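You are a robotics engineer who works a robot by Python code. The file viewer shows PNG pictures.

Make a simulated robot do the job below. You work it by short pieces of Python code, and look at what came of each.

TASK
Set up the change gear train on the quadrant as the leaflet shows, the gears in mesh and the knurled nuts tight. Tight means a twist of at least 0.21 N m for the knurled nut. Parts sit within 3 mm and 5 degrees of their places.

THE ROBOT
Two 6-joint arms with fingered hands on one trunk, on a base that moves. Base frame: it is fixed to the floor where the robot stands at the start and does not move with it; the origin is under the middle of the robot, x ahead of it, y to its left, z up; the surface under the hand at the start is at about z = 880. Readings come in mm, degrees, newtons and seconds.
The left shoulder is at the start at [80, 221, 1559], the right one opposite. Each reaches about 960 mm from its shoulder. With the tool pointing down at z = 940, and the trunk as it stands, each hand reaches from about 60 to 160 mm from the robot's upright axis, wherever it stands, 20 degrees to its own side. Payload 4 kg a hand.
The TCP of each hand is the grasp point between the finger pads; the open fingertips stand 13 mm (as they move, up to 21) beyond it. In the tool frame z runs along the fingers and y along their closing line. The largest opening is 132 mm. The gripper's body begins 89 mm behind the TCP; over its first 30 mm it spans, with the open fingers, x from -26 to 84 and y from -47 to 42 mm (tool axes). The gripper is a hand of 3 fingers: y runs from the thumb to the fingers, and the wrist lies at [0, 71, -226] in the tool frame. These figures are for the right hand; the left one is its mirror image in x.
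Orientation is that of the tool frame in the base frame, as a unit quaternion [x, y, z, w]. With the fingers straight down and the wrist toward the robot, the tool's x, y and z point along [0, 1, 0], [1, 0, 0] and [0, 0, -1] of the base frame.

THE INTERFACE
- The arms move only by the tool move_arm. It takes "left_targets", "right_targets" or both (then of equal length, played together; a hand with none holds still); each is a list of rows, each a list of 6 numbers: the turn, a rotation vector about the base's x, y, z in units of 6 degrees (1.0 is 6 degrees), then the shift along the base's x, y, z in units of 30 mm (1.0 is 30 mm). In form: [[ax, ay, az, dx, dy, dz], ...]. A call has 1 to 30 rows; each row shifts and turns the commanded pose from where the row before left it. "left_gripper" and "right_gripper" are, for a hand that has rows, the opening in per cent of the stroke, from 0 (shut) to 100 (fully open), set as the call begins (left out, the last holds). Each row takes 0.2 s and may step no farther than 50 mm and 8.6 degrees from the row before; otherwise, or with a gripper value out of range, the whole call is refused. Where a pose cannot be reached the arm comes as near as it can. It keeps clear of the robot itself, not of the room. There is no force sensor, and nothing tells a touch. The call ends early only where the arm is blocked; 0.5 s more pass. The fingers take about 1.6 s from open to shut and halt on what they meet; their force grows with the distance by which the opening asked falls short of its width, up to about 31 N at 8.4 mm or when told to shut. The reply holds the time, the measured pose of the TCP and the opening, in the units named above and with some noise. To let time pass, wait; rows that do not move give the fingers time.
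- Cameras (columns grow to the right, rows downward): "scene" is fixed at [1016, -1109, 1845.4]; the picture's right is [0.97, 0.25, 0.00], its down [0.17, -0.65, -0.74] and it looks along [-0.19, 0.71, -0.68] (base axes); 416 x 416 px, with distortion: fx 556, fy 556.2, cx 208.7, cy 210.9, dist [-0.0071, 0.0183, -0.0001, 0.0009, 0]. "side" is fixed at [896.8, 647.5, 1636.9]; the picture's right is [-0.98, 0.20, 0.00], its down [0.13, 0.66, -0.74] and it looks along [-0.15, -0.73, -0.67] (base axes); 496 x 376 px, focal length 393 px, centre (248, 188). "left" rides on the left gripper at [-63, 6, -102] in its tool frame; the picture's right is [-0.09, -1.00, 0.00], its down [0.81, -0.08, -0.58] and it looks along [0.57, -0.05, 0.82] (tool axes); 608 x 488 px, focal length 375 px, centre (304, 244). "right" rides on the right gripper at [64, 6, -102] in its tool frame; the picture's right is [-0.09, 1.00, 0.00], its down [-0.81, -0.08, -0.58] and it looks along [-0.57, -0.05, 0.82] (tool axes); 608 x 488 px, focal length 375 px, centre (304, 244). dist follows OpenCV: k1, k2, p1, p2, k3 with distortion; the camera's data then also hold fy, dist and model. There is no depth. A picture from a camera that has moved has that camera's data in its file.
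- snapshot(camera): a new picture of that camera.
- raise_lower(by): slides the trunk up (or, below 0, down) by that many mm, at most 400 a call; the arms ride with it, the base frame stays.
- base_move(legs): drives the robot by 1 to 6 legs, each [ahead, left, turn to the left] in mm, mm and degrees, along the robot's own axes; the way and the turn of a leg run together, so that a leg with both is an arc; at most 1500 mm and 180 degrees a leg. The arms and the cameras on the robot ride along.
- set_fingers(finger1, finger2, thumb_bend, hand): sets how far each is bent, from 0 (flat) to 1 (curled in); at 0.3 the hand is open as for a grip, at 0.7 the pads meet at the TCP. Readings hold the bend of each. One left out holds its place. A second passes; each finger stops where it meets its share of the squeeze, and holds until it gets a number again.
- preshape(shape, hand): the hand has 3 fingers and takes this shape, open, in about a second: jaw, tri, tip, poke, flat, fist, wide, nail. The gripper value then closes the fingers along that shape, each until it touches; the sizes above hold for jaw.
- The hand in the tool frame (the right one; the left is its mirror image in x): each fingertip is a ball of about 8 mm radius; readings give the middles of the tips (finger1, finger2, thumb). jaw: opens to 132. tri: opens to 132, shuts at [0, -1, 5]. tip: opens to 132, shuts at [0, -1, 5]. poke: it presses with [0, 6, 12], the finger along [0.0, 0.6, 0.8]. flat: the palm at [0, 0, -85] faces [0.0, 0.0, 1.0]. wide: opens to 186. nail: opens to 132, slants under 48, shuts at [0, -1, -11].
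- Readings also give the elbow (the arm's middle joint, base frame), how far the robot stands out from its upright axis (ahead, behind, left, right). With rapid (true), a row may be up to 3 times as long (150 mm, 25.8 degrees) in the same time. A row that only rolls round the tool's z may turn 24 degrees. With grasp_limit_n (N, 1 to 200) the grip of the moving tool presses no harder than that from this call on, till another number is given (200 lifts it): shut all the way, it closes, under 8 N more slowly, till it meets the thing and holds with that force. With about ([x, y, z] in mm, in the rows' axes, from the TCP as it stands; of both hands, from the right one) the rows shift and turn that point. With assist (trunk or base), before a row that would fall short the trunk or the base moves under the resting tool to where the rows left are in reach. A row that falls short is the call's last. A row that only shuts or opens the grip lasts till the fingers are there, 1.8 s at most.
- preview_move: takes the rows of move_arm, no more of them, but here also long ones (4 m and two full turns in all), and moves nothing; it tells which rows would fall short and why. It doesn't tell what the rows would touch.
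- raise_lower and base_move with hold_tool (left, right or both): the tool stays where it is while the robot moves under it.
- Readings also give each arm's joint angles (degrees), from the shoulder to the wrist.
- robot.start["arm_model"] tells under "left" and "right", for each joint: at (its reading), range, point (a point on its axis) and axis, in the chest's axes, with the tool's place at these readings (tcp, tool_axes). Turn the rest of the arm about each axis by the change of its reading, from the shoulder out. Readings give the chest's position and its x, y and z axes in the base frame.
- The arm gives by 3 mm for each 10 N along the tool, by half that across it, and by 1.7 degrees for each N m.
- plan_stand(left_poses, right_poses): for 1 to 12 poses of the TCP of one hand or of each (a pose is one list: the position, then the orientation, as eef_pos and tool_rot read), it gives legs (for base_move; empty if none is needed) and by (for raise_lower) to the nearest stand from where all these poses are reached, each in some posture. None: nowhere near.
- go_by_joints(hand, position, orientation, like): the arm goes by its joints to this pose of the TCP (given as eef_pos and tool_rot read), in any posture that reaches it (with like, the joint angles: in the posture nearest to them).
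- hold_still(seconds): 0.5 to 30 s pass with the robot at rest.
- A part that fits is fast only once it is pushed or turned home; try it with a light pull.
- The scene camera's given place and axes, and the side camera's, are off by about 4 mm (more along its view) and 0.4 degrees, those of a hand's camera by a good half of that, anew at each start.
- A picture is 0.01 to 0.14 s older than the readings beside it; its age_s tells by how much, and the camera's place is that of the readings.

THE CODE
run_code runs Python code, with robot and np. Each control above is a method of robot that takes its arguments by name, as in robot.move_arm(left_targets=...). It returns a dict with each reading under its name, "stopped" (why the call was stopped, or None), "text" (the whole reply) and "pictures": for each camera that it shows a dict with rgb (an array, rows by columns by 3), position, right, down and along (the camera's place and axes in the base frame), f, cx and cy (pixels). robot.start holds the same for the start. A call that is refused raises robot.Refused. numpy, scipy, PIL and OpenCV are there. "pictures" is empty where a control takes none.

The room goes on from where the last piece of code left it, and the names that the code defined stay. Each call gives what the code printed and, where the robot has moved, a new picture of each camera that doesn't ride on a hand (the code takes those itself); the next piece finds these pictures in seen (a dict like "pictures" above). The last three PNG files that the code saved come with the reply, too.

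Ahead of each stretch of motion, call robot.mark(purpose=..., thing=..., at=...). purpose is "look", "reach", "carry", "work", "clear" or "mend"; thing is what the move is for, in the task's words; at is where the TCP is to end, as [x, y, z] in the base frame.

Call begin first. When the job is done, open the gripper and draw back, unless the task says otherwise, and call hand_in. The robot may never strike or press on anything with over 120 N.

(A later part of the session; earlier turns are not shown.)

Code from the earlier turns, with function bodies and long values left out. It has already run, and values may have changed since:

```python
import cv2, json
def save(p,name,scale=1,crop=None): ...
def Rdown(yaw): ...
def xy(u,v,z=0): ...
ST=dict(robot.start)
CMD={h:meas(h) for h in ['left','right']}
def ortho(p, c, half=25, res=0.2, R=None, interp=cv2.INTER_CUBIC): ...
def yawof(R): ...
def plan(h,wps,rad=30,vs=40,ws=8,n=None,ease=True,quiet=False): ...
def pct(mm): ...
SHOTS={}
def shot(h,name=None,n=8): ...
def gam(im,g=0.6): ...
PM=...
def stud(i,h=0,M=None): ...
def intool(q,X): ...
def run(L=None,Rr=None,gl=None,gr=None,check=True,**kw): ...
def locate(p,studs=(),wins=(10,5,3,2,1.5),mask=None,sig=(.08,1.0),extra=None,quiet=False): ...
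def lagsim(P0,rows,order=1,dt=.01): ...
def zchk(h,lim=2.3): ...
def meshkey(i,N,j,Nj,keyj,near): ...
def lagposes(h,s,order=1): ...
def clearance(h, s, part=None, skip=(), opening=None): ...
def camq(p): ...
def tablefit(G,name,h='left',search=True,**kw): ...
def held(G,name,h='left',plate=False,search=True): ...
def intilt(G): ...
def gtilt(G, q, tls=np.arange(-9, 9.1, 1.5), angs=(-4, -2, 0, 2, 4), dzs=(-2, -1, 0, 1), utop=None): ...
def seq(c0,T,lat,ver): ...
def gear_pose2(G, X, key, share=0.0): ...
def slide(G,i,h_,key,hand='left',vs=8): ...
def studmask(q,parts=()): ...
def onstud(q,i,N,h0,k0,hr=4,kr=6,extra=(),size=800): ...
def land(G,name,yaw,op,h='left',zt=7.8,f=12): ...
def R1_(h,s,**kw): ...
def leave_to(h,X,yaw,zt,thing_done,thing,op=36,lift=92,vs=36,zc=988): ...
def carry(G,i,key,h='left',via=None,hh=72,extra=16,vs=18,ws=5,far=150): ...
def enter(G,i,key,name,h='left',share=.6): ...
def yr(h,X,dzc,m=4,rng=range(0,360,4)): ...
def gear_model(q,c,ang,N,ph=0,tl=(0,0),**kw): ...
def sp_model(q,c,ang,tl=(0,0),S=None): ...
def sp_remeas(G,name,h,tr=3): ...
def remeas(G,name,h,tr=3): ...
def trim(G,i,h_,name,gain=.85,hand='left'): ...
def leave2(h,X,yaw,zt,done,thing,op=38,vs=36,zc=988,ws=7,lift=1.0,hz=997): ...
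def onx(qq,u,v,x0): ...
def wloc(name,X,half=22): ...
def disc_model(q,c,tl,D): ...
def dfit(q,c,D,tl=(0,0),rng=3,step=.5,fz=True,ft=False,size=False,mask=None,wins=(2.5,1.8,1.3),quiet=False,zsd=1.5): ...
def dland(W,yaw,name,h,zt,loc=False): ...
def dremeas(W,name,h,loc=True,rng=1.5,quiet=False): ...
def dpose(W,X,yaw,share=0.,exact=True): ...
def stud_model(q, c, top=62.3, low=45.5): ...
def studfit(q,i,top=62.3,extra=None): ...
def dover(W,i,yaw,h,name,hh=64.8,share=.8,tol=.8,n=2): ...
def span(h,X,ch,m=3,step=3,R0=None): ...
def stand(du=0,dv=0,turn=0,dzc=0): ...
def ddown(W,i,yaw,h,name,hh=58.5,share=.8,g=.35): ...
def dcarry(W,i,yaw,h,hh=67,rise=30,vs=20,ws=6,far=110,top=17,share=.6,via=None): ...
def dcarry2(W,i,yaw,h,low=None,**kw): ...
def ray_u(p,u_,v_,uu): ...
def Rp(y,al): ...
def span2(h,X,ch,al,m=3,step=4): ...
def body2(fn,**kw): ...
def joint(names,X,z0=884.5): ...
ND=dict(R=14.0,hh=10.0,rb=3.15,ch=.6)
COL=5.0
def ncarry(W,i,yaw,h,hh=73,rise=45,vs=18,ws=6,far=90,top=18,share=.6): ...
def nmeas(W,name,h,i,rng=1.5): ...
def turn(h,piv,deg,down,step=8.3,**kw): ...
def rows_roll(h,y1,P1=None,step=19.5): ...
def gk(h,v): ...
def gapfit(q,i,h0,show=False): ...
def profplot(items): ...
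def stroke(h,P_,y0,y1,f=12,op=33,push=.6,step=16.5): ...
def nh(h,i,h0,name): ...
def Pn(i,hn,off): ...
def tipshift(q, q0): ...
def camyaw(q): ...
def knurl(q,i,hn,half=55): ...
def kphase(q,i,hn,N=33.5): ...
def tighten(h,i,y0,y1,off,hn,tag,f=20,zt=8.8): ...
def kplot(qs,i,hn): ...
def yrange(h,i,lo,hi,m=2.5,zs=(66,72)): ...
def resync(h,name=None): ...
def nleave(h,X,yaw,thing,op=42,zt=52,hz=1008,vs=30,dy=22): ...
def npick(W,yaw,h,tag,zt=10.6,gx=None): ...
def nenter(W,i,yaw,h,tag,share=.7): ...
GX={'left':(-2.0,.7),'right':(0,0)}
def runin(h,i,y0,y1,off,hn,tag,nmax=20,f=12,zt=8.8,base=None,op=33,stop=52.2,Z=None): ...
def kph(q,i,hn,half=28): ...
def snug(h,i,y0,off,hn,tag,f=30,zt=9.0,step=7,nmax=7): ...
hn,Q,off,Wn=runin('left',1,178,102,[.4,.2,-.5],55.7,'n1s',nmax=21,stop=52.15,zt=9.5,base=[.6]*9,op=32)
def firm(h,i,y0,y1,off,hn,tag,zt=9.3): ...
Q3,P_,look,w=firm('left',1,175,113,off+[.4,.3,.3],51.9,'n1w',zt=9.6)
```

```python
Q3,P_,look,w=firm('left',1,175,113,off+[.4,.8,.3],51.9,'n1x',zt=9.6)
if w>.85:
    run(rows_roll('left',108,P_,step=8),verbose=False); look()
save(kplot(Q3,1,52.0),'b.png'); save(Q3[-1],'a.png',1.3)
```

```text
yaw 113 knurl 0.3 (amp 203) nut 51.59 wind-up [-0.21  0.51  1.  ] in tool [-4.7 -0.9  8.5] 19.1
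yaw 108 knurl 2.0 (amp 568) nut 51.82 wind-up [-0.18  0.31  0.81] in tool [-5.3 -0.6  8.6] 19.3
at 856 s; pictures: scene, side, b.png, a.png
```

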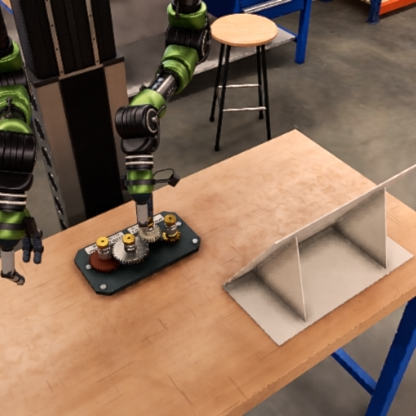

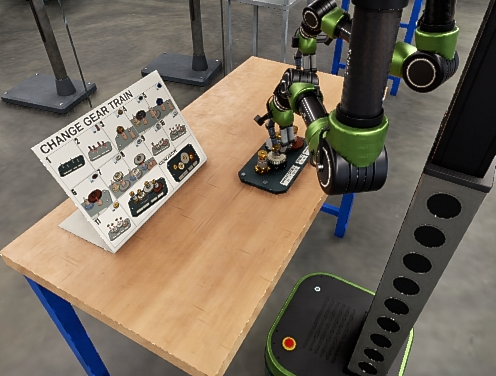

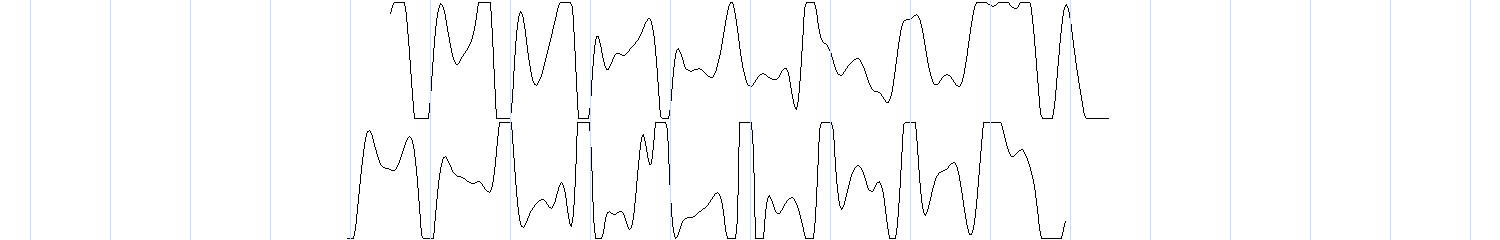

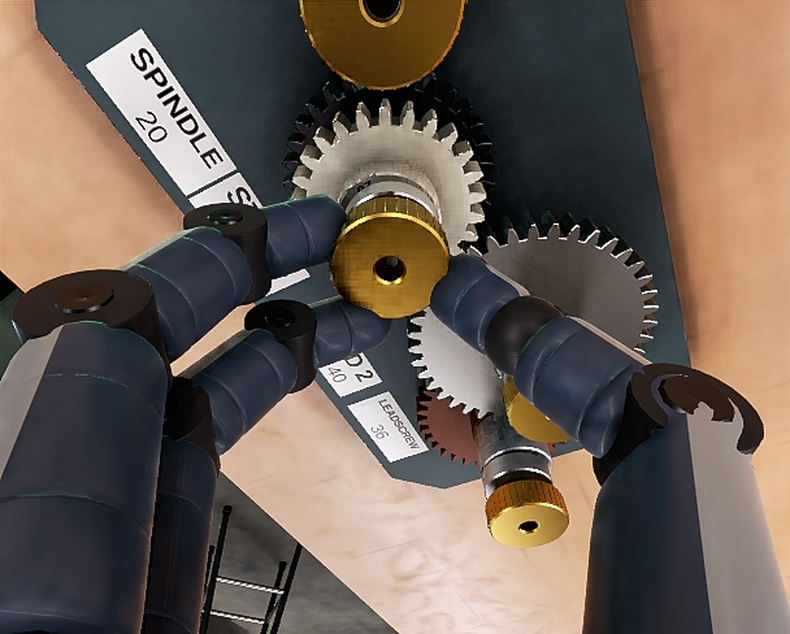

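```python
h='left'; P_=np.r_[stud(1)[:2],PM['z']+51.8+COL+9.4]-(off+[.4,.8,.3])
run([CMD[h]]+rows_roll(h,150,P_,step=15),rapid=True,verbose=False,gl=pct(35))
qa=locate(shot(h,'n1y0',n=4),quiet=True); print('open',camyaw(qa),kph(qa,1,51.8),intool(qa,stud(1,56.8))-np.r_[GX[h],0])
run([CMD[h]]+rows_roll(h,122,P_,step=7.1),grasp_limit_n=30,verbose=False,gl=0)
qb=locate(shot(h,'n1y1',n=4),quiet=True); print('turned',camyaw(qb),kph(qb,1,51.8),intool(qb,stud(1,56.8))-np.r_[GX[h],0],gapfit(qb,1,51.8)[0],ST['left_opening'])
save(kplot([Q3[0],Q3[1],qa,qb],1,51.8),'b.png'); save(qb,'a.png',1.3)
```

```text
open [-0.37 -0.09  0.3 ] (np.float64(1.6704194616290706), np.float64(473.16148837942285)) [-0.12 -0.33  8.6 ]
turned [-0.36  0.23  1.15] (np.float64(5.2792630040945205), np.float64(309.06991545479656)) [-1.99  0.08  7.94] 52.29428912357818 19.6
at 860 s; pictures: scene, side, b.png, a.png
```

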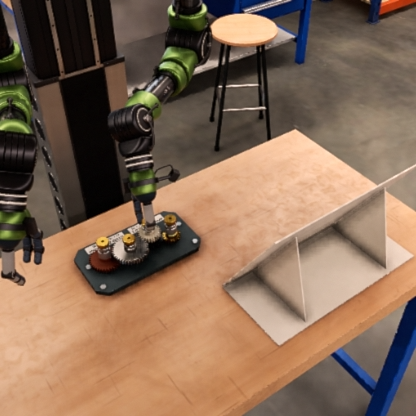

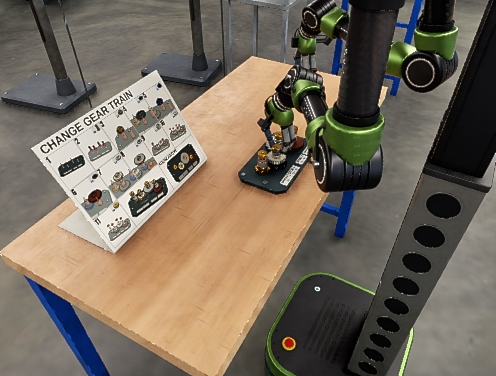

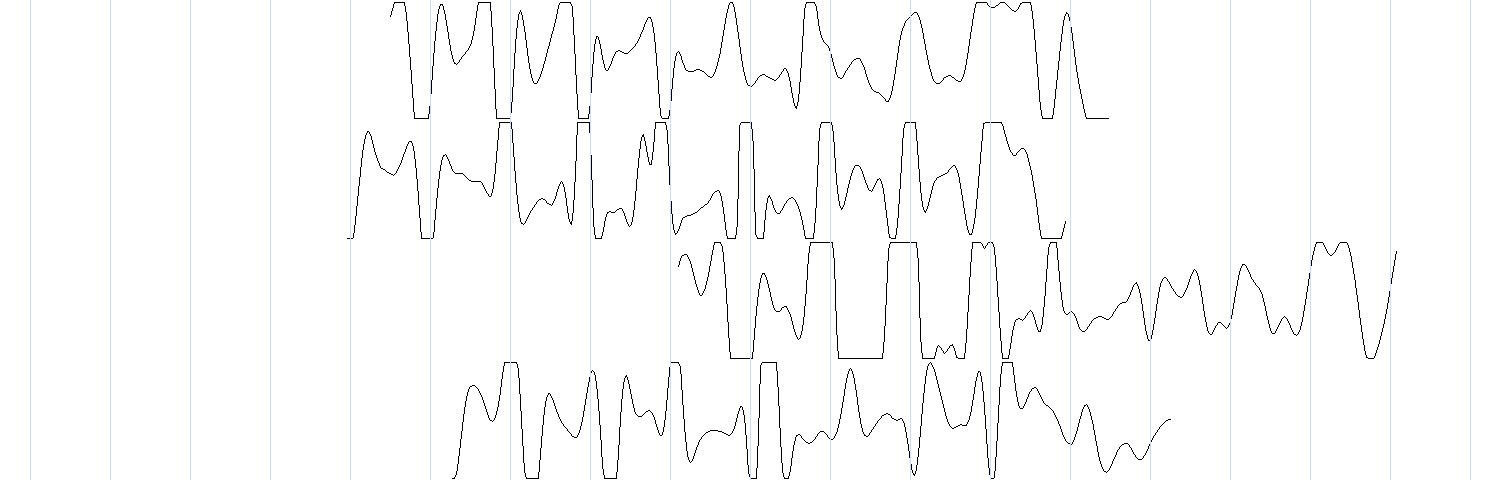

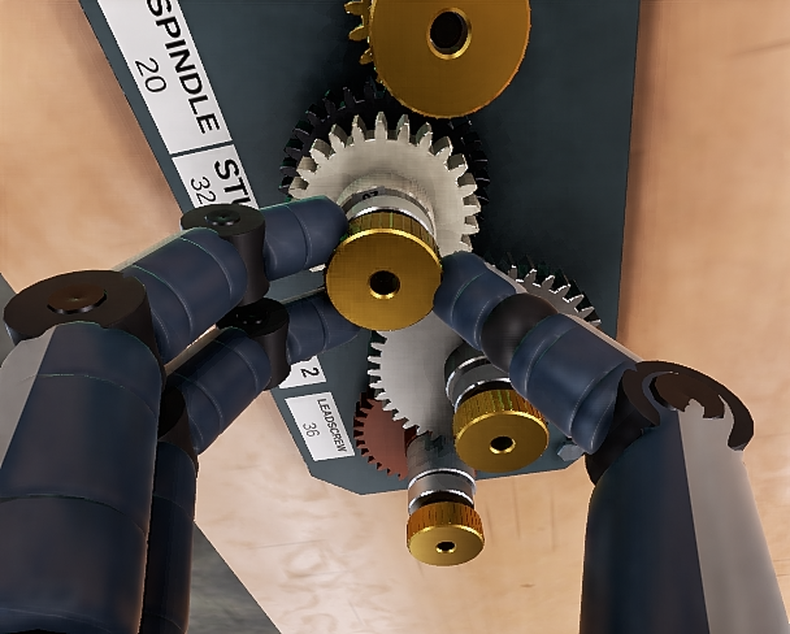

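```python
end=(xy(345,610,1065),Rdown(140))
robot.mark(purpose='clear',thing='fourth knurled nut',at=[float(x) for x in end[0]])
run([CMD['left']],gl=pct(36)); qc=locate(shot('left','n1z',n=4),quiet=True); print('released',camyaw(qc),ST['left_opening'])
s=plan('left',[(np.r_[CMD['left'][0][:2],1030],CMD['left'][1]),end],rad=[22],vs=28,ws=6); assert clearance('left',s)>4
run(s,gl=pct(40))
qf=locate(shot('left','final',n=8)); save(qf,'a.png',2)
for i in range(4):
    W=dfit(qf,stud(i,52.3+COL),ND,rng=1,quiet=True,ft=True); print('nut',i,np.round(W['c']-stud(i,COL),2),np.round(W['tl'],1),round(W['inf']['frac'],2))
pr=shot('right','finalr'); save(pr,'b.png',1.5)
```

```text
t=861.8 left pos [ 636.4 -244.5  960.2] err [ 0.31 -0.53  0.92] roterr [-0.43  0.24  0.41] open 34.5
released [-0.31  0.18  0.41] 34.5
left rows 10 min margin 15.0 max joint step 4.4
left clearance {'tips': np.float64(13.9)}
t=864.6 left pos [ 689.2 -127.4 1066. ] err [0.15 0.42 1.  ] roterr [-0.06 -0.15  0.41] open 38.6
locate [-0.05  0.07  0.    1.33  0.2  -0.02] inliers 258 of 260 rms 0.22 sd [0.31 0.27 0.28] tcp-cmd [-0.43 -0.59  1.59]
nut 0 [ 0.1   0.11 52.42] [-1.5  0.4] 0.26
nut 1 [-0.13 -0.46 51.76] [-1.  -0.1] 0.79
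nut 2 [-0.28 -1.14 51.42] [-1.  -0.1] 0.83
nut 3 [-0.49 -0.74 51.77] [0.2 1.2] 0.82
at 865 s; pictures: scene, side, a.png, b.png
```

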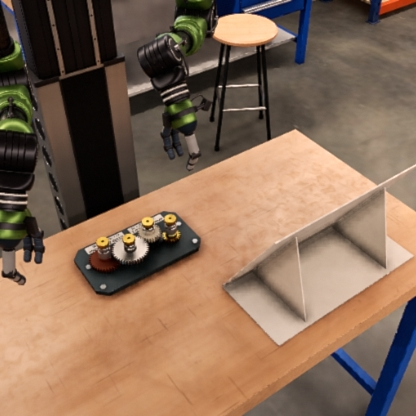

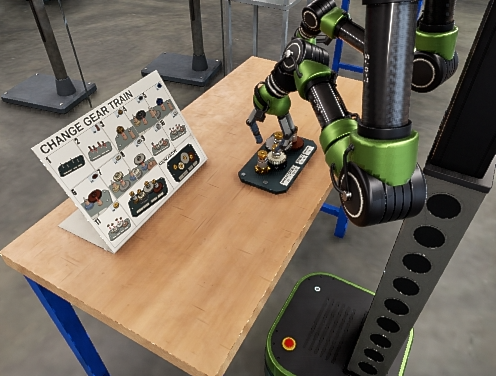

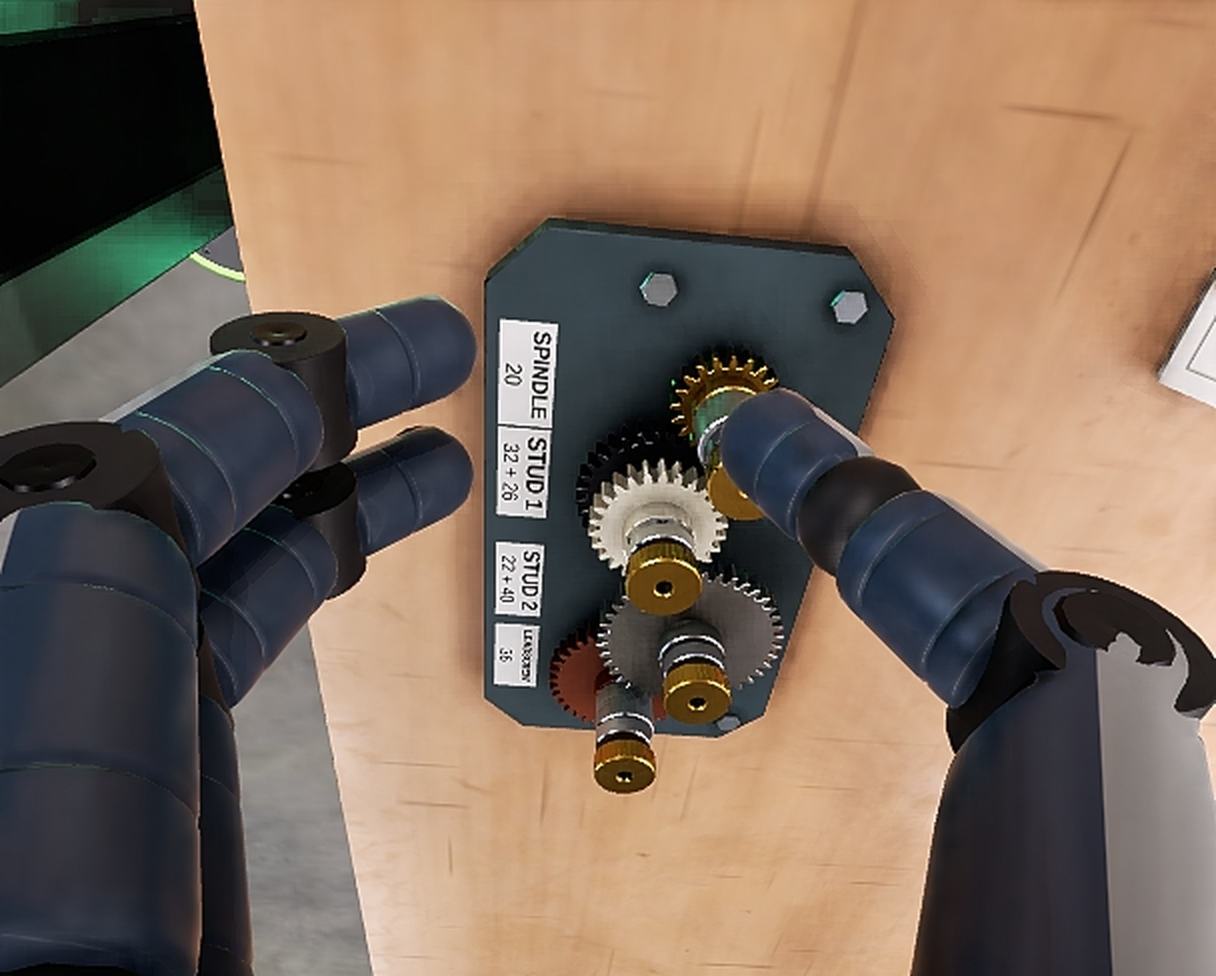

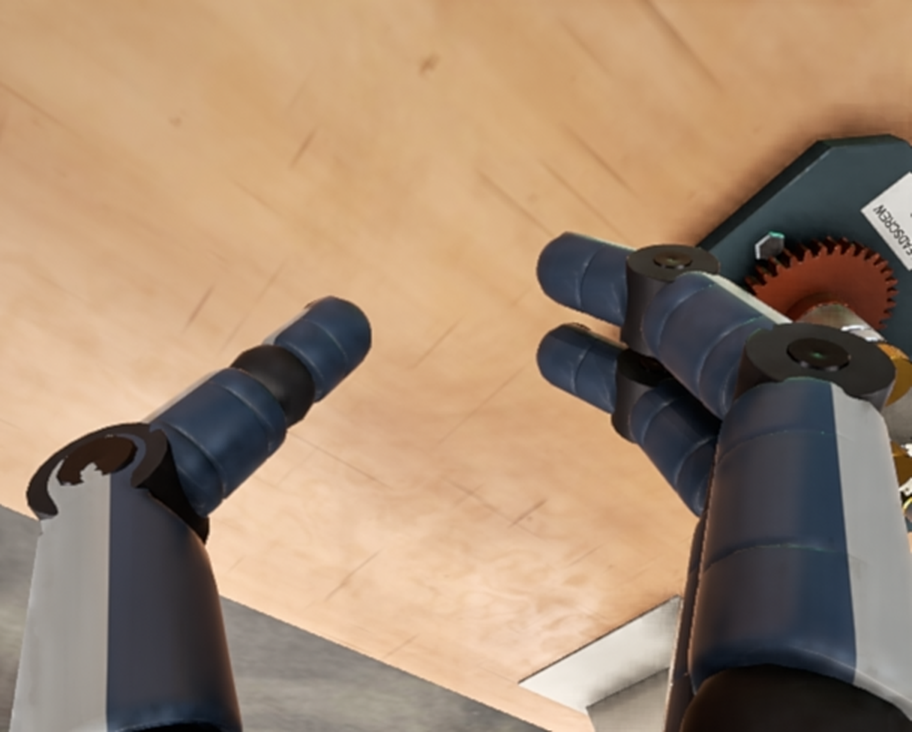

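```python
q=locate(SHOTS['n1d'],quiet=True); onstud(q,0,20,2.7,295,hr=2,kr=6); onstud(q,1,26,22.7,143.7,hr=2,kr=6)
q2=locate(SHOTS['n3s15'],quiet=True); onstud(q2,2,40,23,34.4,hr=2,kr=4)
q3=locate(SHOTS['n4z1'],quiet=True); onstud(q3,3,36,2.7,92,hr=2,kr=4)
a=ortho(q,(stud(0,12.4)*32+stud(1,12.4)*20)/52,half=16,res=.07); b=ortho(q2,(stud(1,32.6)*40+stud(2,32.6)*26)/66,half=16,res=.07)
save(np.hstack([gam(a,.5),gam(b,.8)]),'a.png')
save(np.hstack([cv2.resize(SHOTS['n1a']['rgb'][270:460,160:470][::-1,::-1],None,fx=2.4,fy=2.4,interpolation=cv2.INTER_CUBIC),cv2.resize(np.rot90(qf['rgb'][130:440,230:420],1).copy(),None,fx=2.4,fy=2.4,interpolation=cv2.INTER_CUBIC)]),'b.png')
print(ST['left_eef_pos'],ST['left_opening'],ST['right_eef_pos'],ST['right_opening'])
```

```text
g20 on s0 h 0.3 key 295.2 off [ 0.85 -0.12] tilt [-0.25 -0.6 ] frac 0.50 in tool [-26.06 -46.95  81.39]
g26 on s1 h 22.4 key 144.1 off [0.05 0.01] tilt [-0.28  0.07] frac 0.49 in tool [-2.64  0.91 60.2 ]
g40 on s2 h 24.7 key 33.9 off [-0.1  0.5] tilt [ 0.04 -0.02] frac 0.35 in tool [-5.17  1.06 41.29]
g36 on s3 h 3.9 key 92.7 off [ 0.09 -0.12] tilt [-0.07  0.03] frac 0.46 in tool [ 0.92  1.53 61.51]
[689.2, -127.4, 1066.0] 38.6 [487.8, -504.0, 1040.2] 39.3
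at 865 s; pictures: a.png, b.png
```

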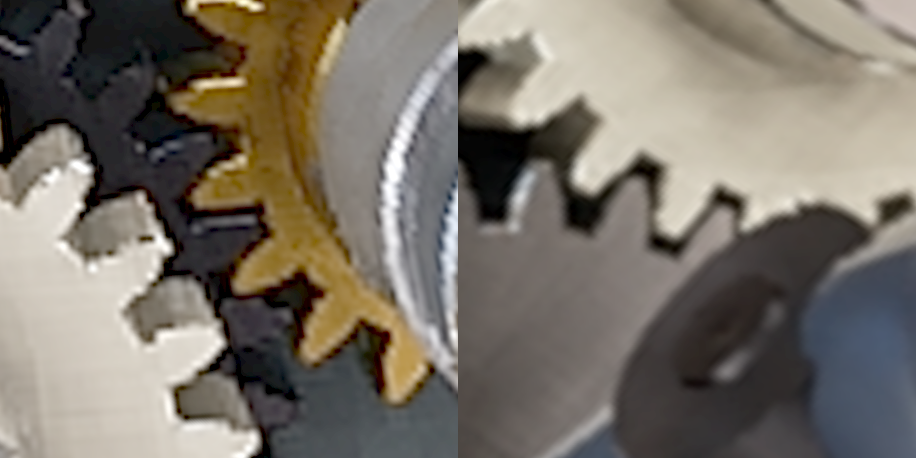

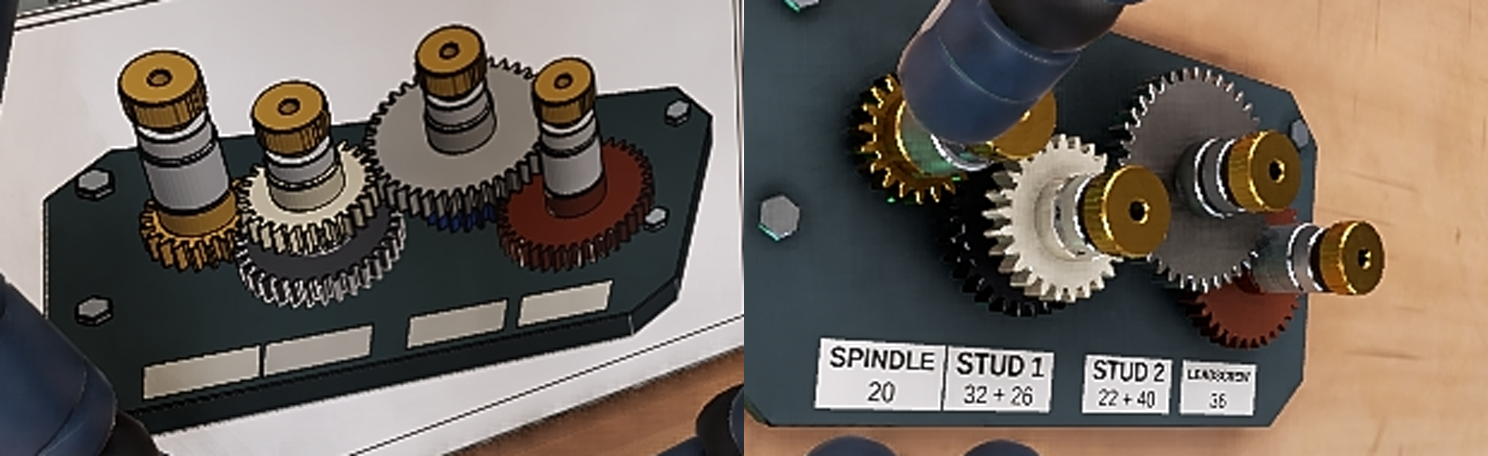

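Request:
hand_in()

```text
Handed in.
```

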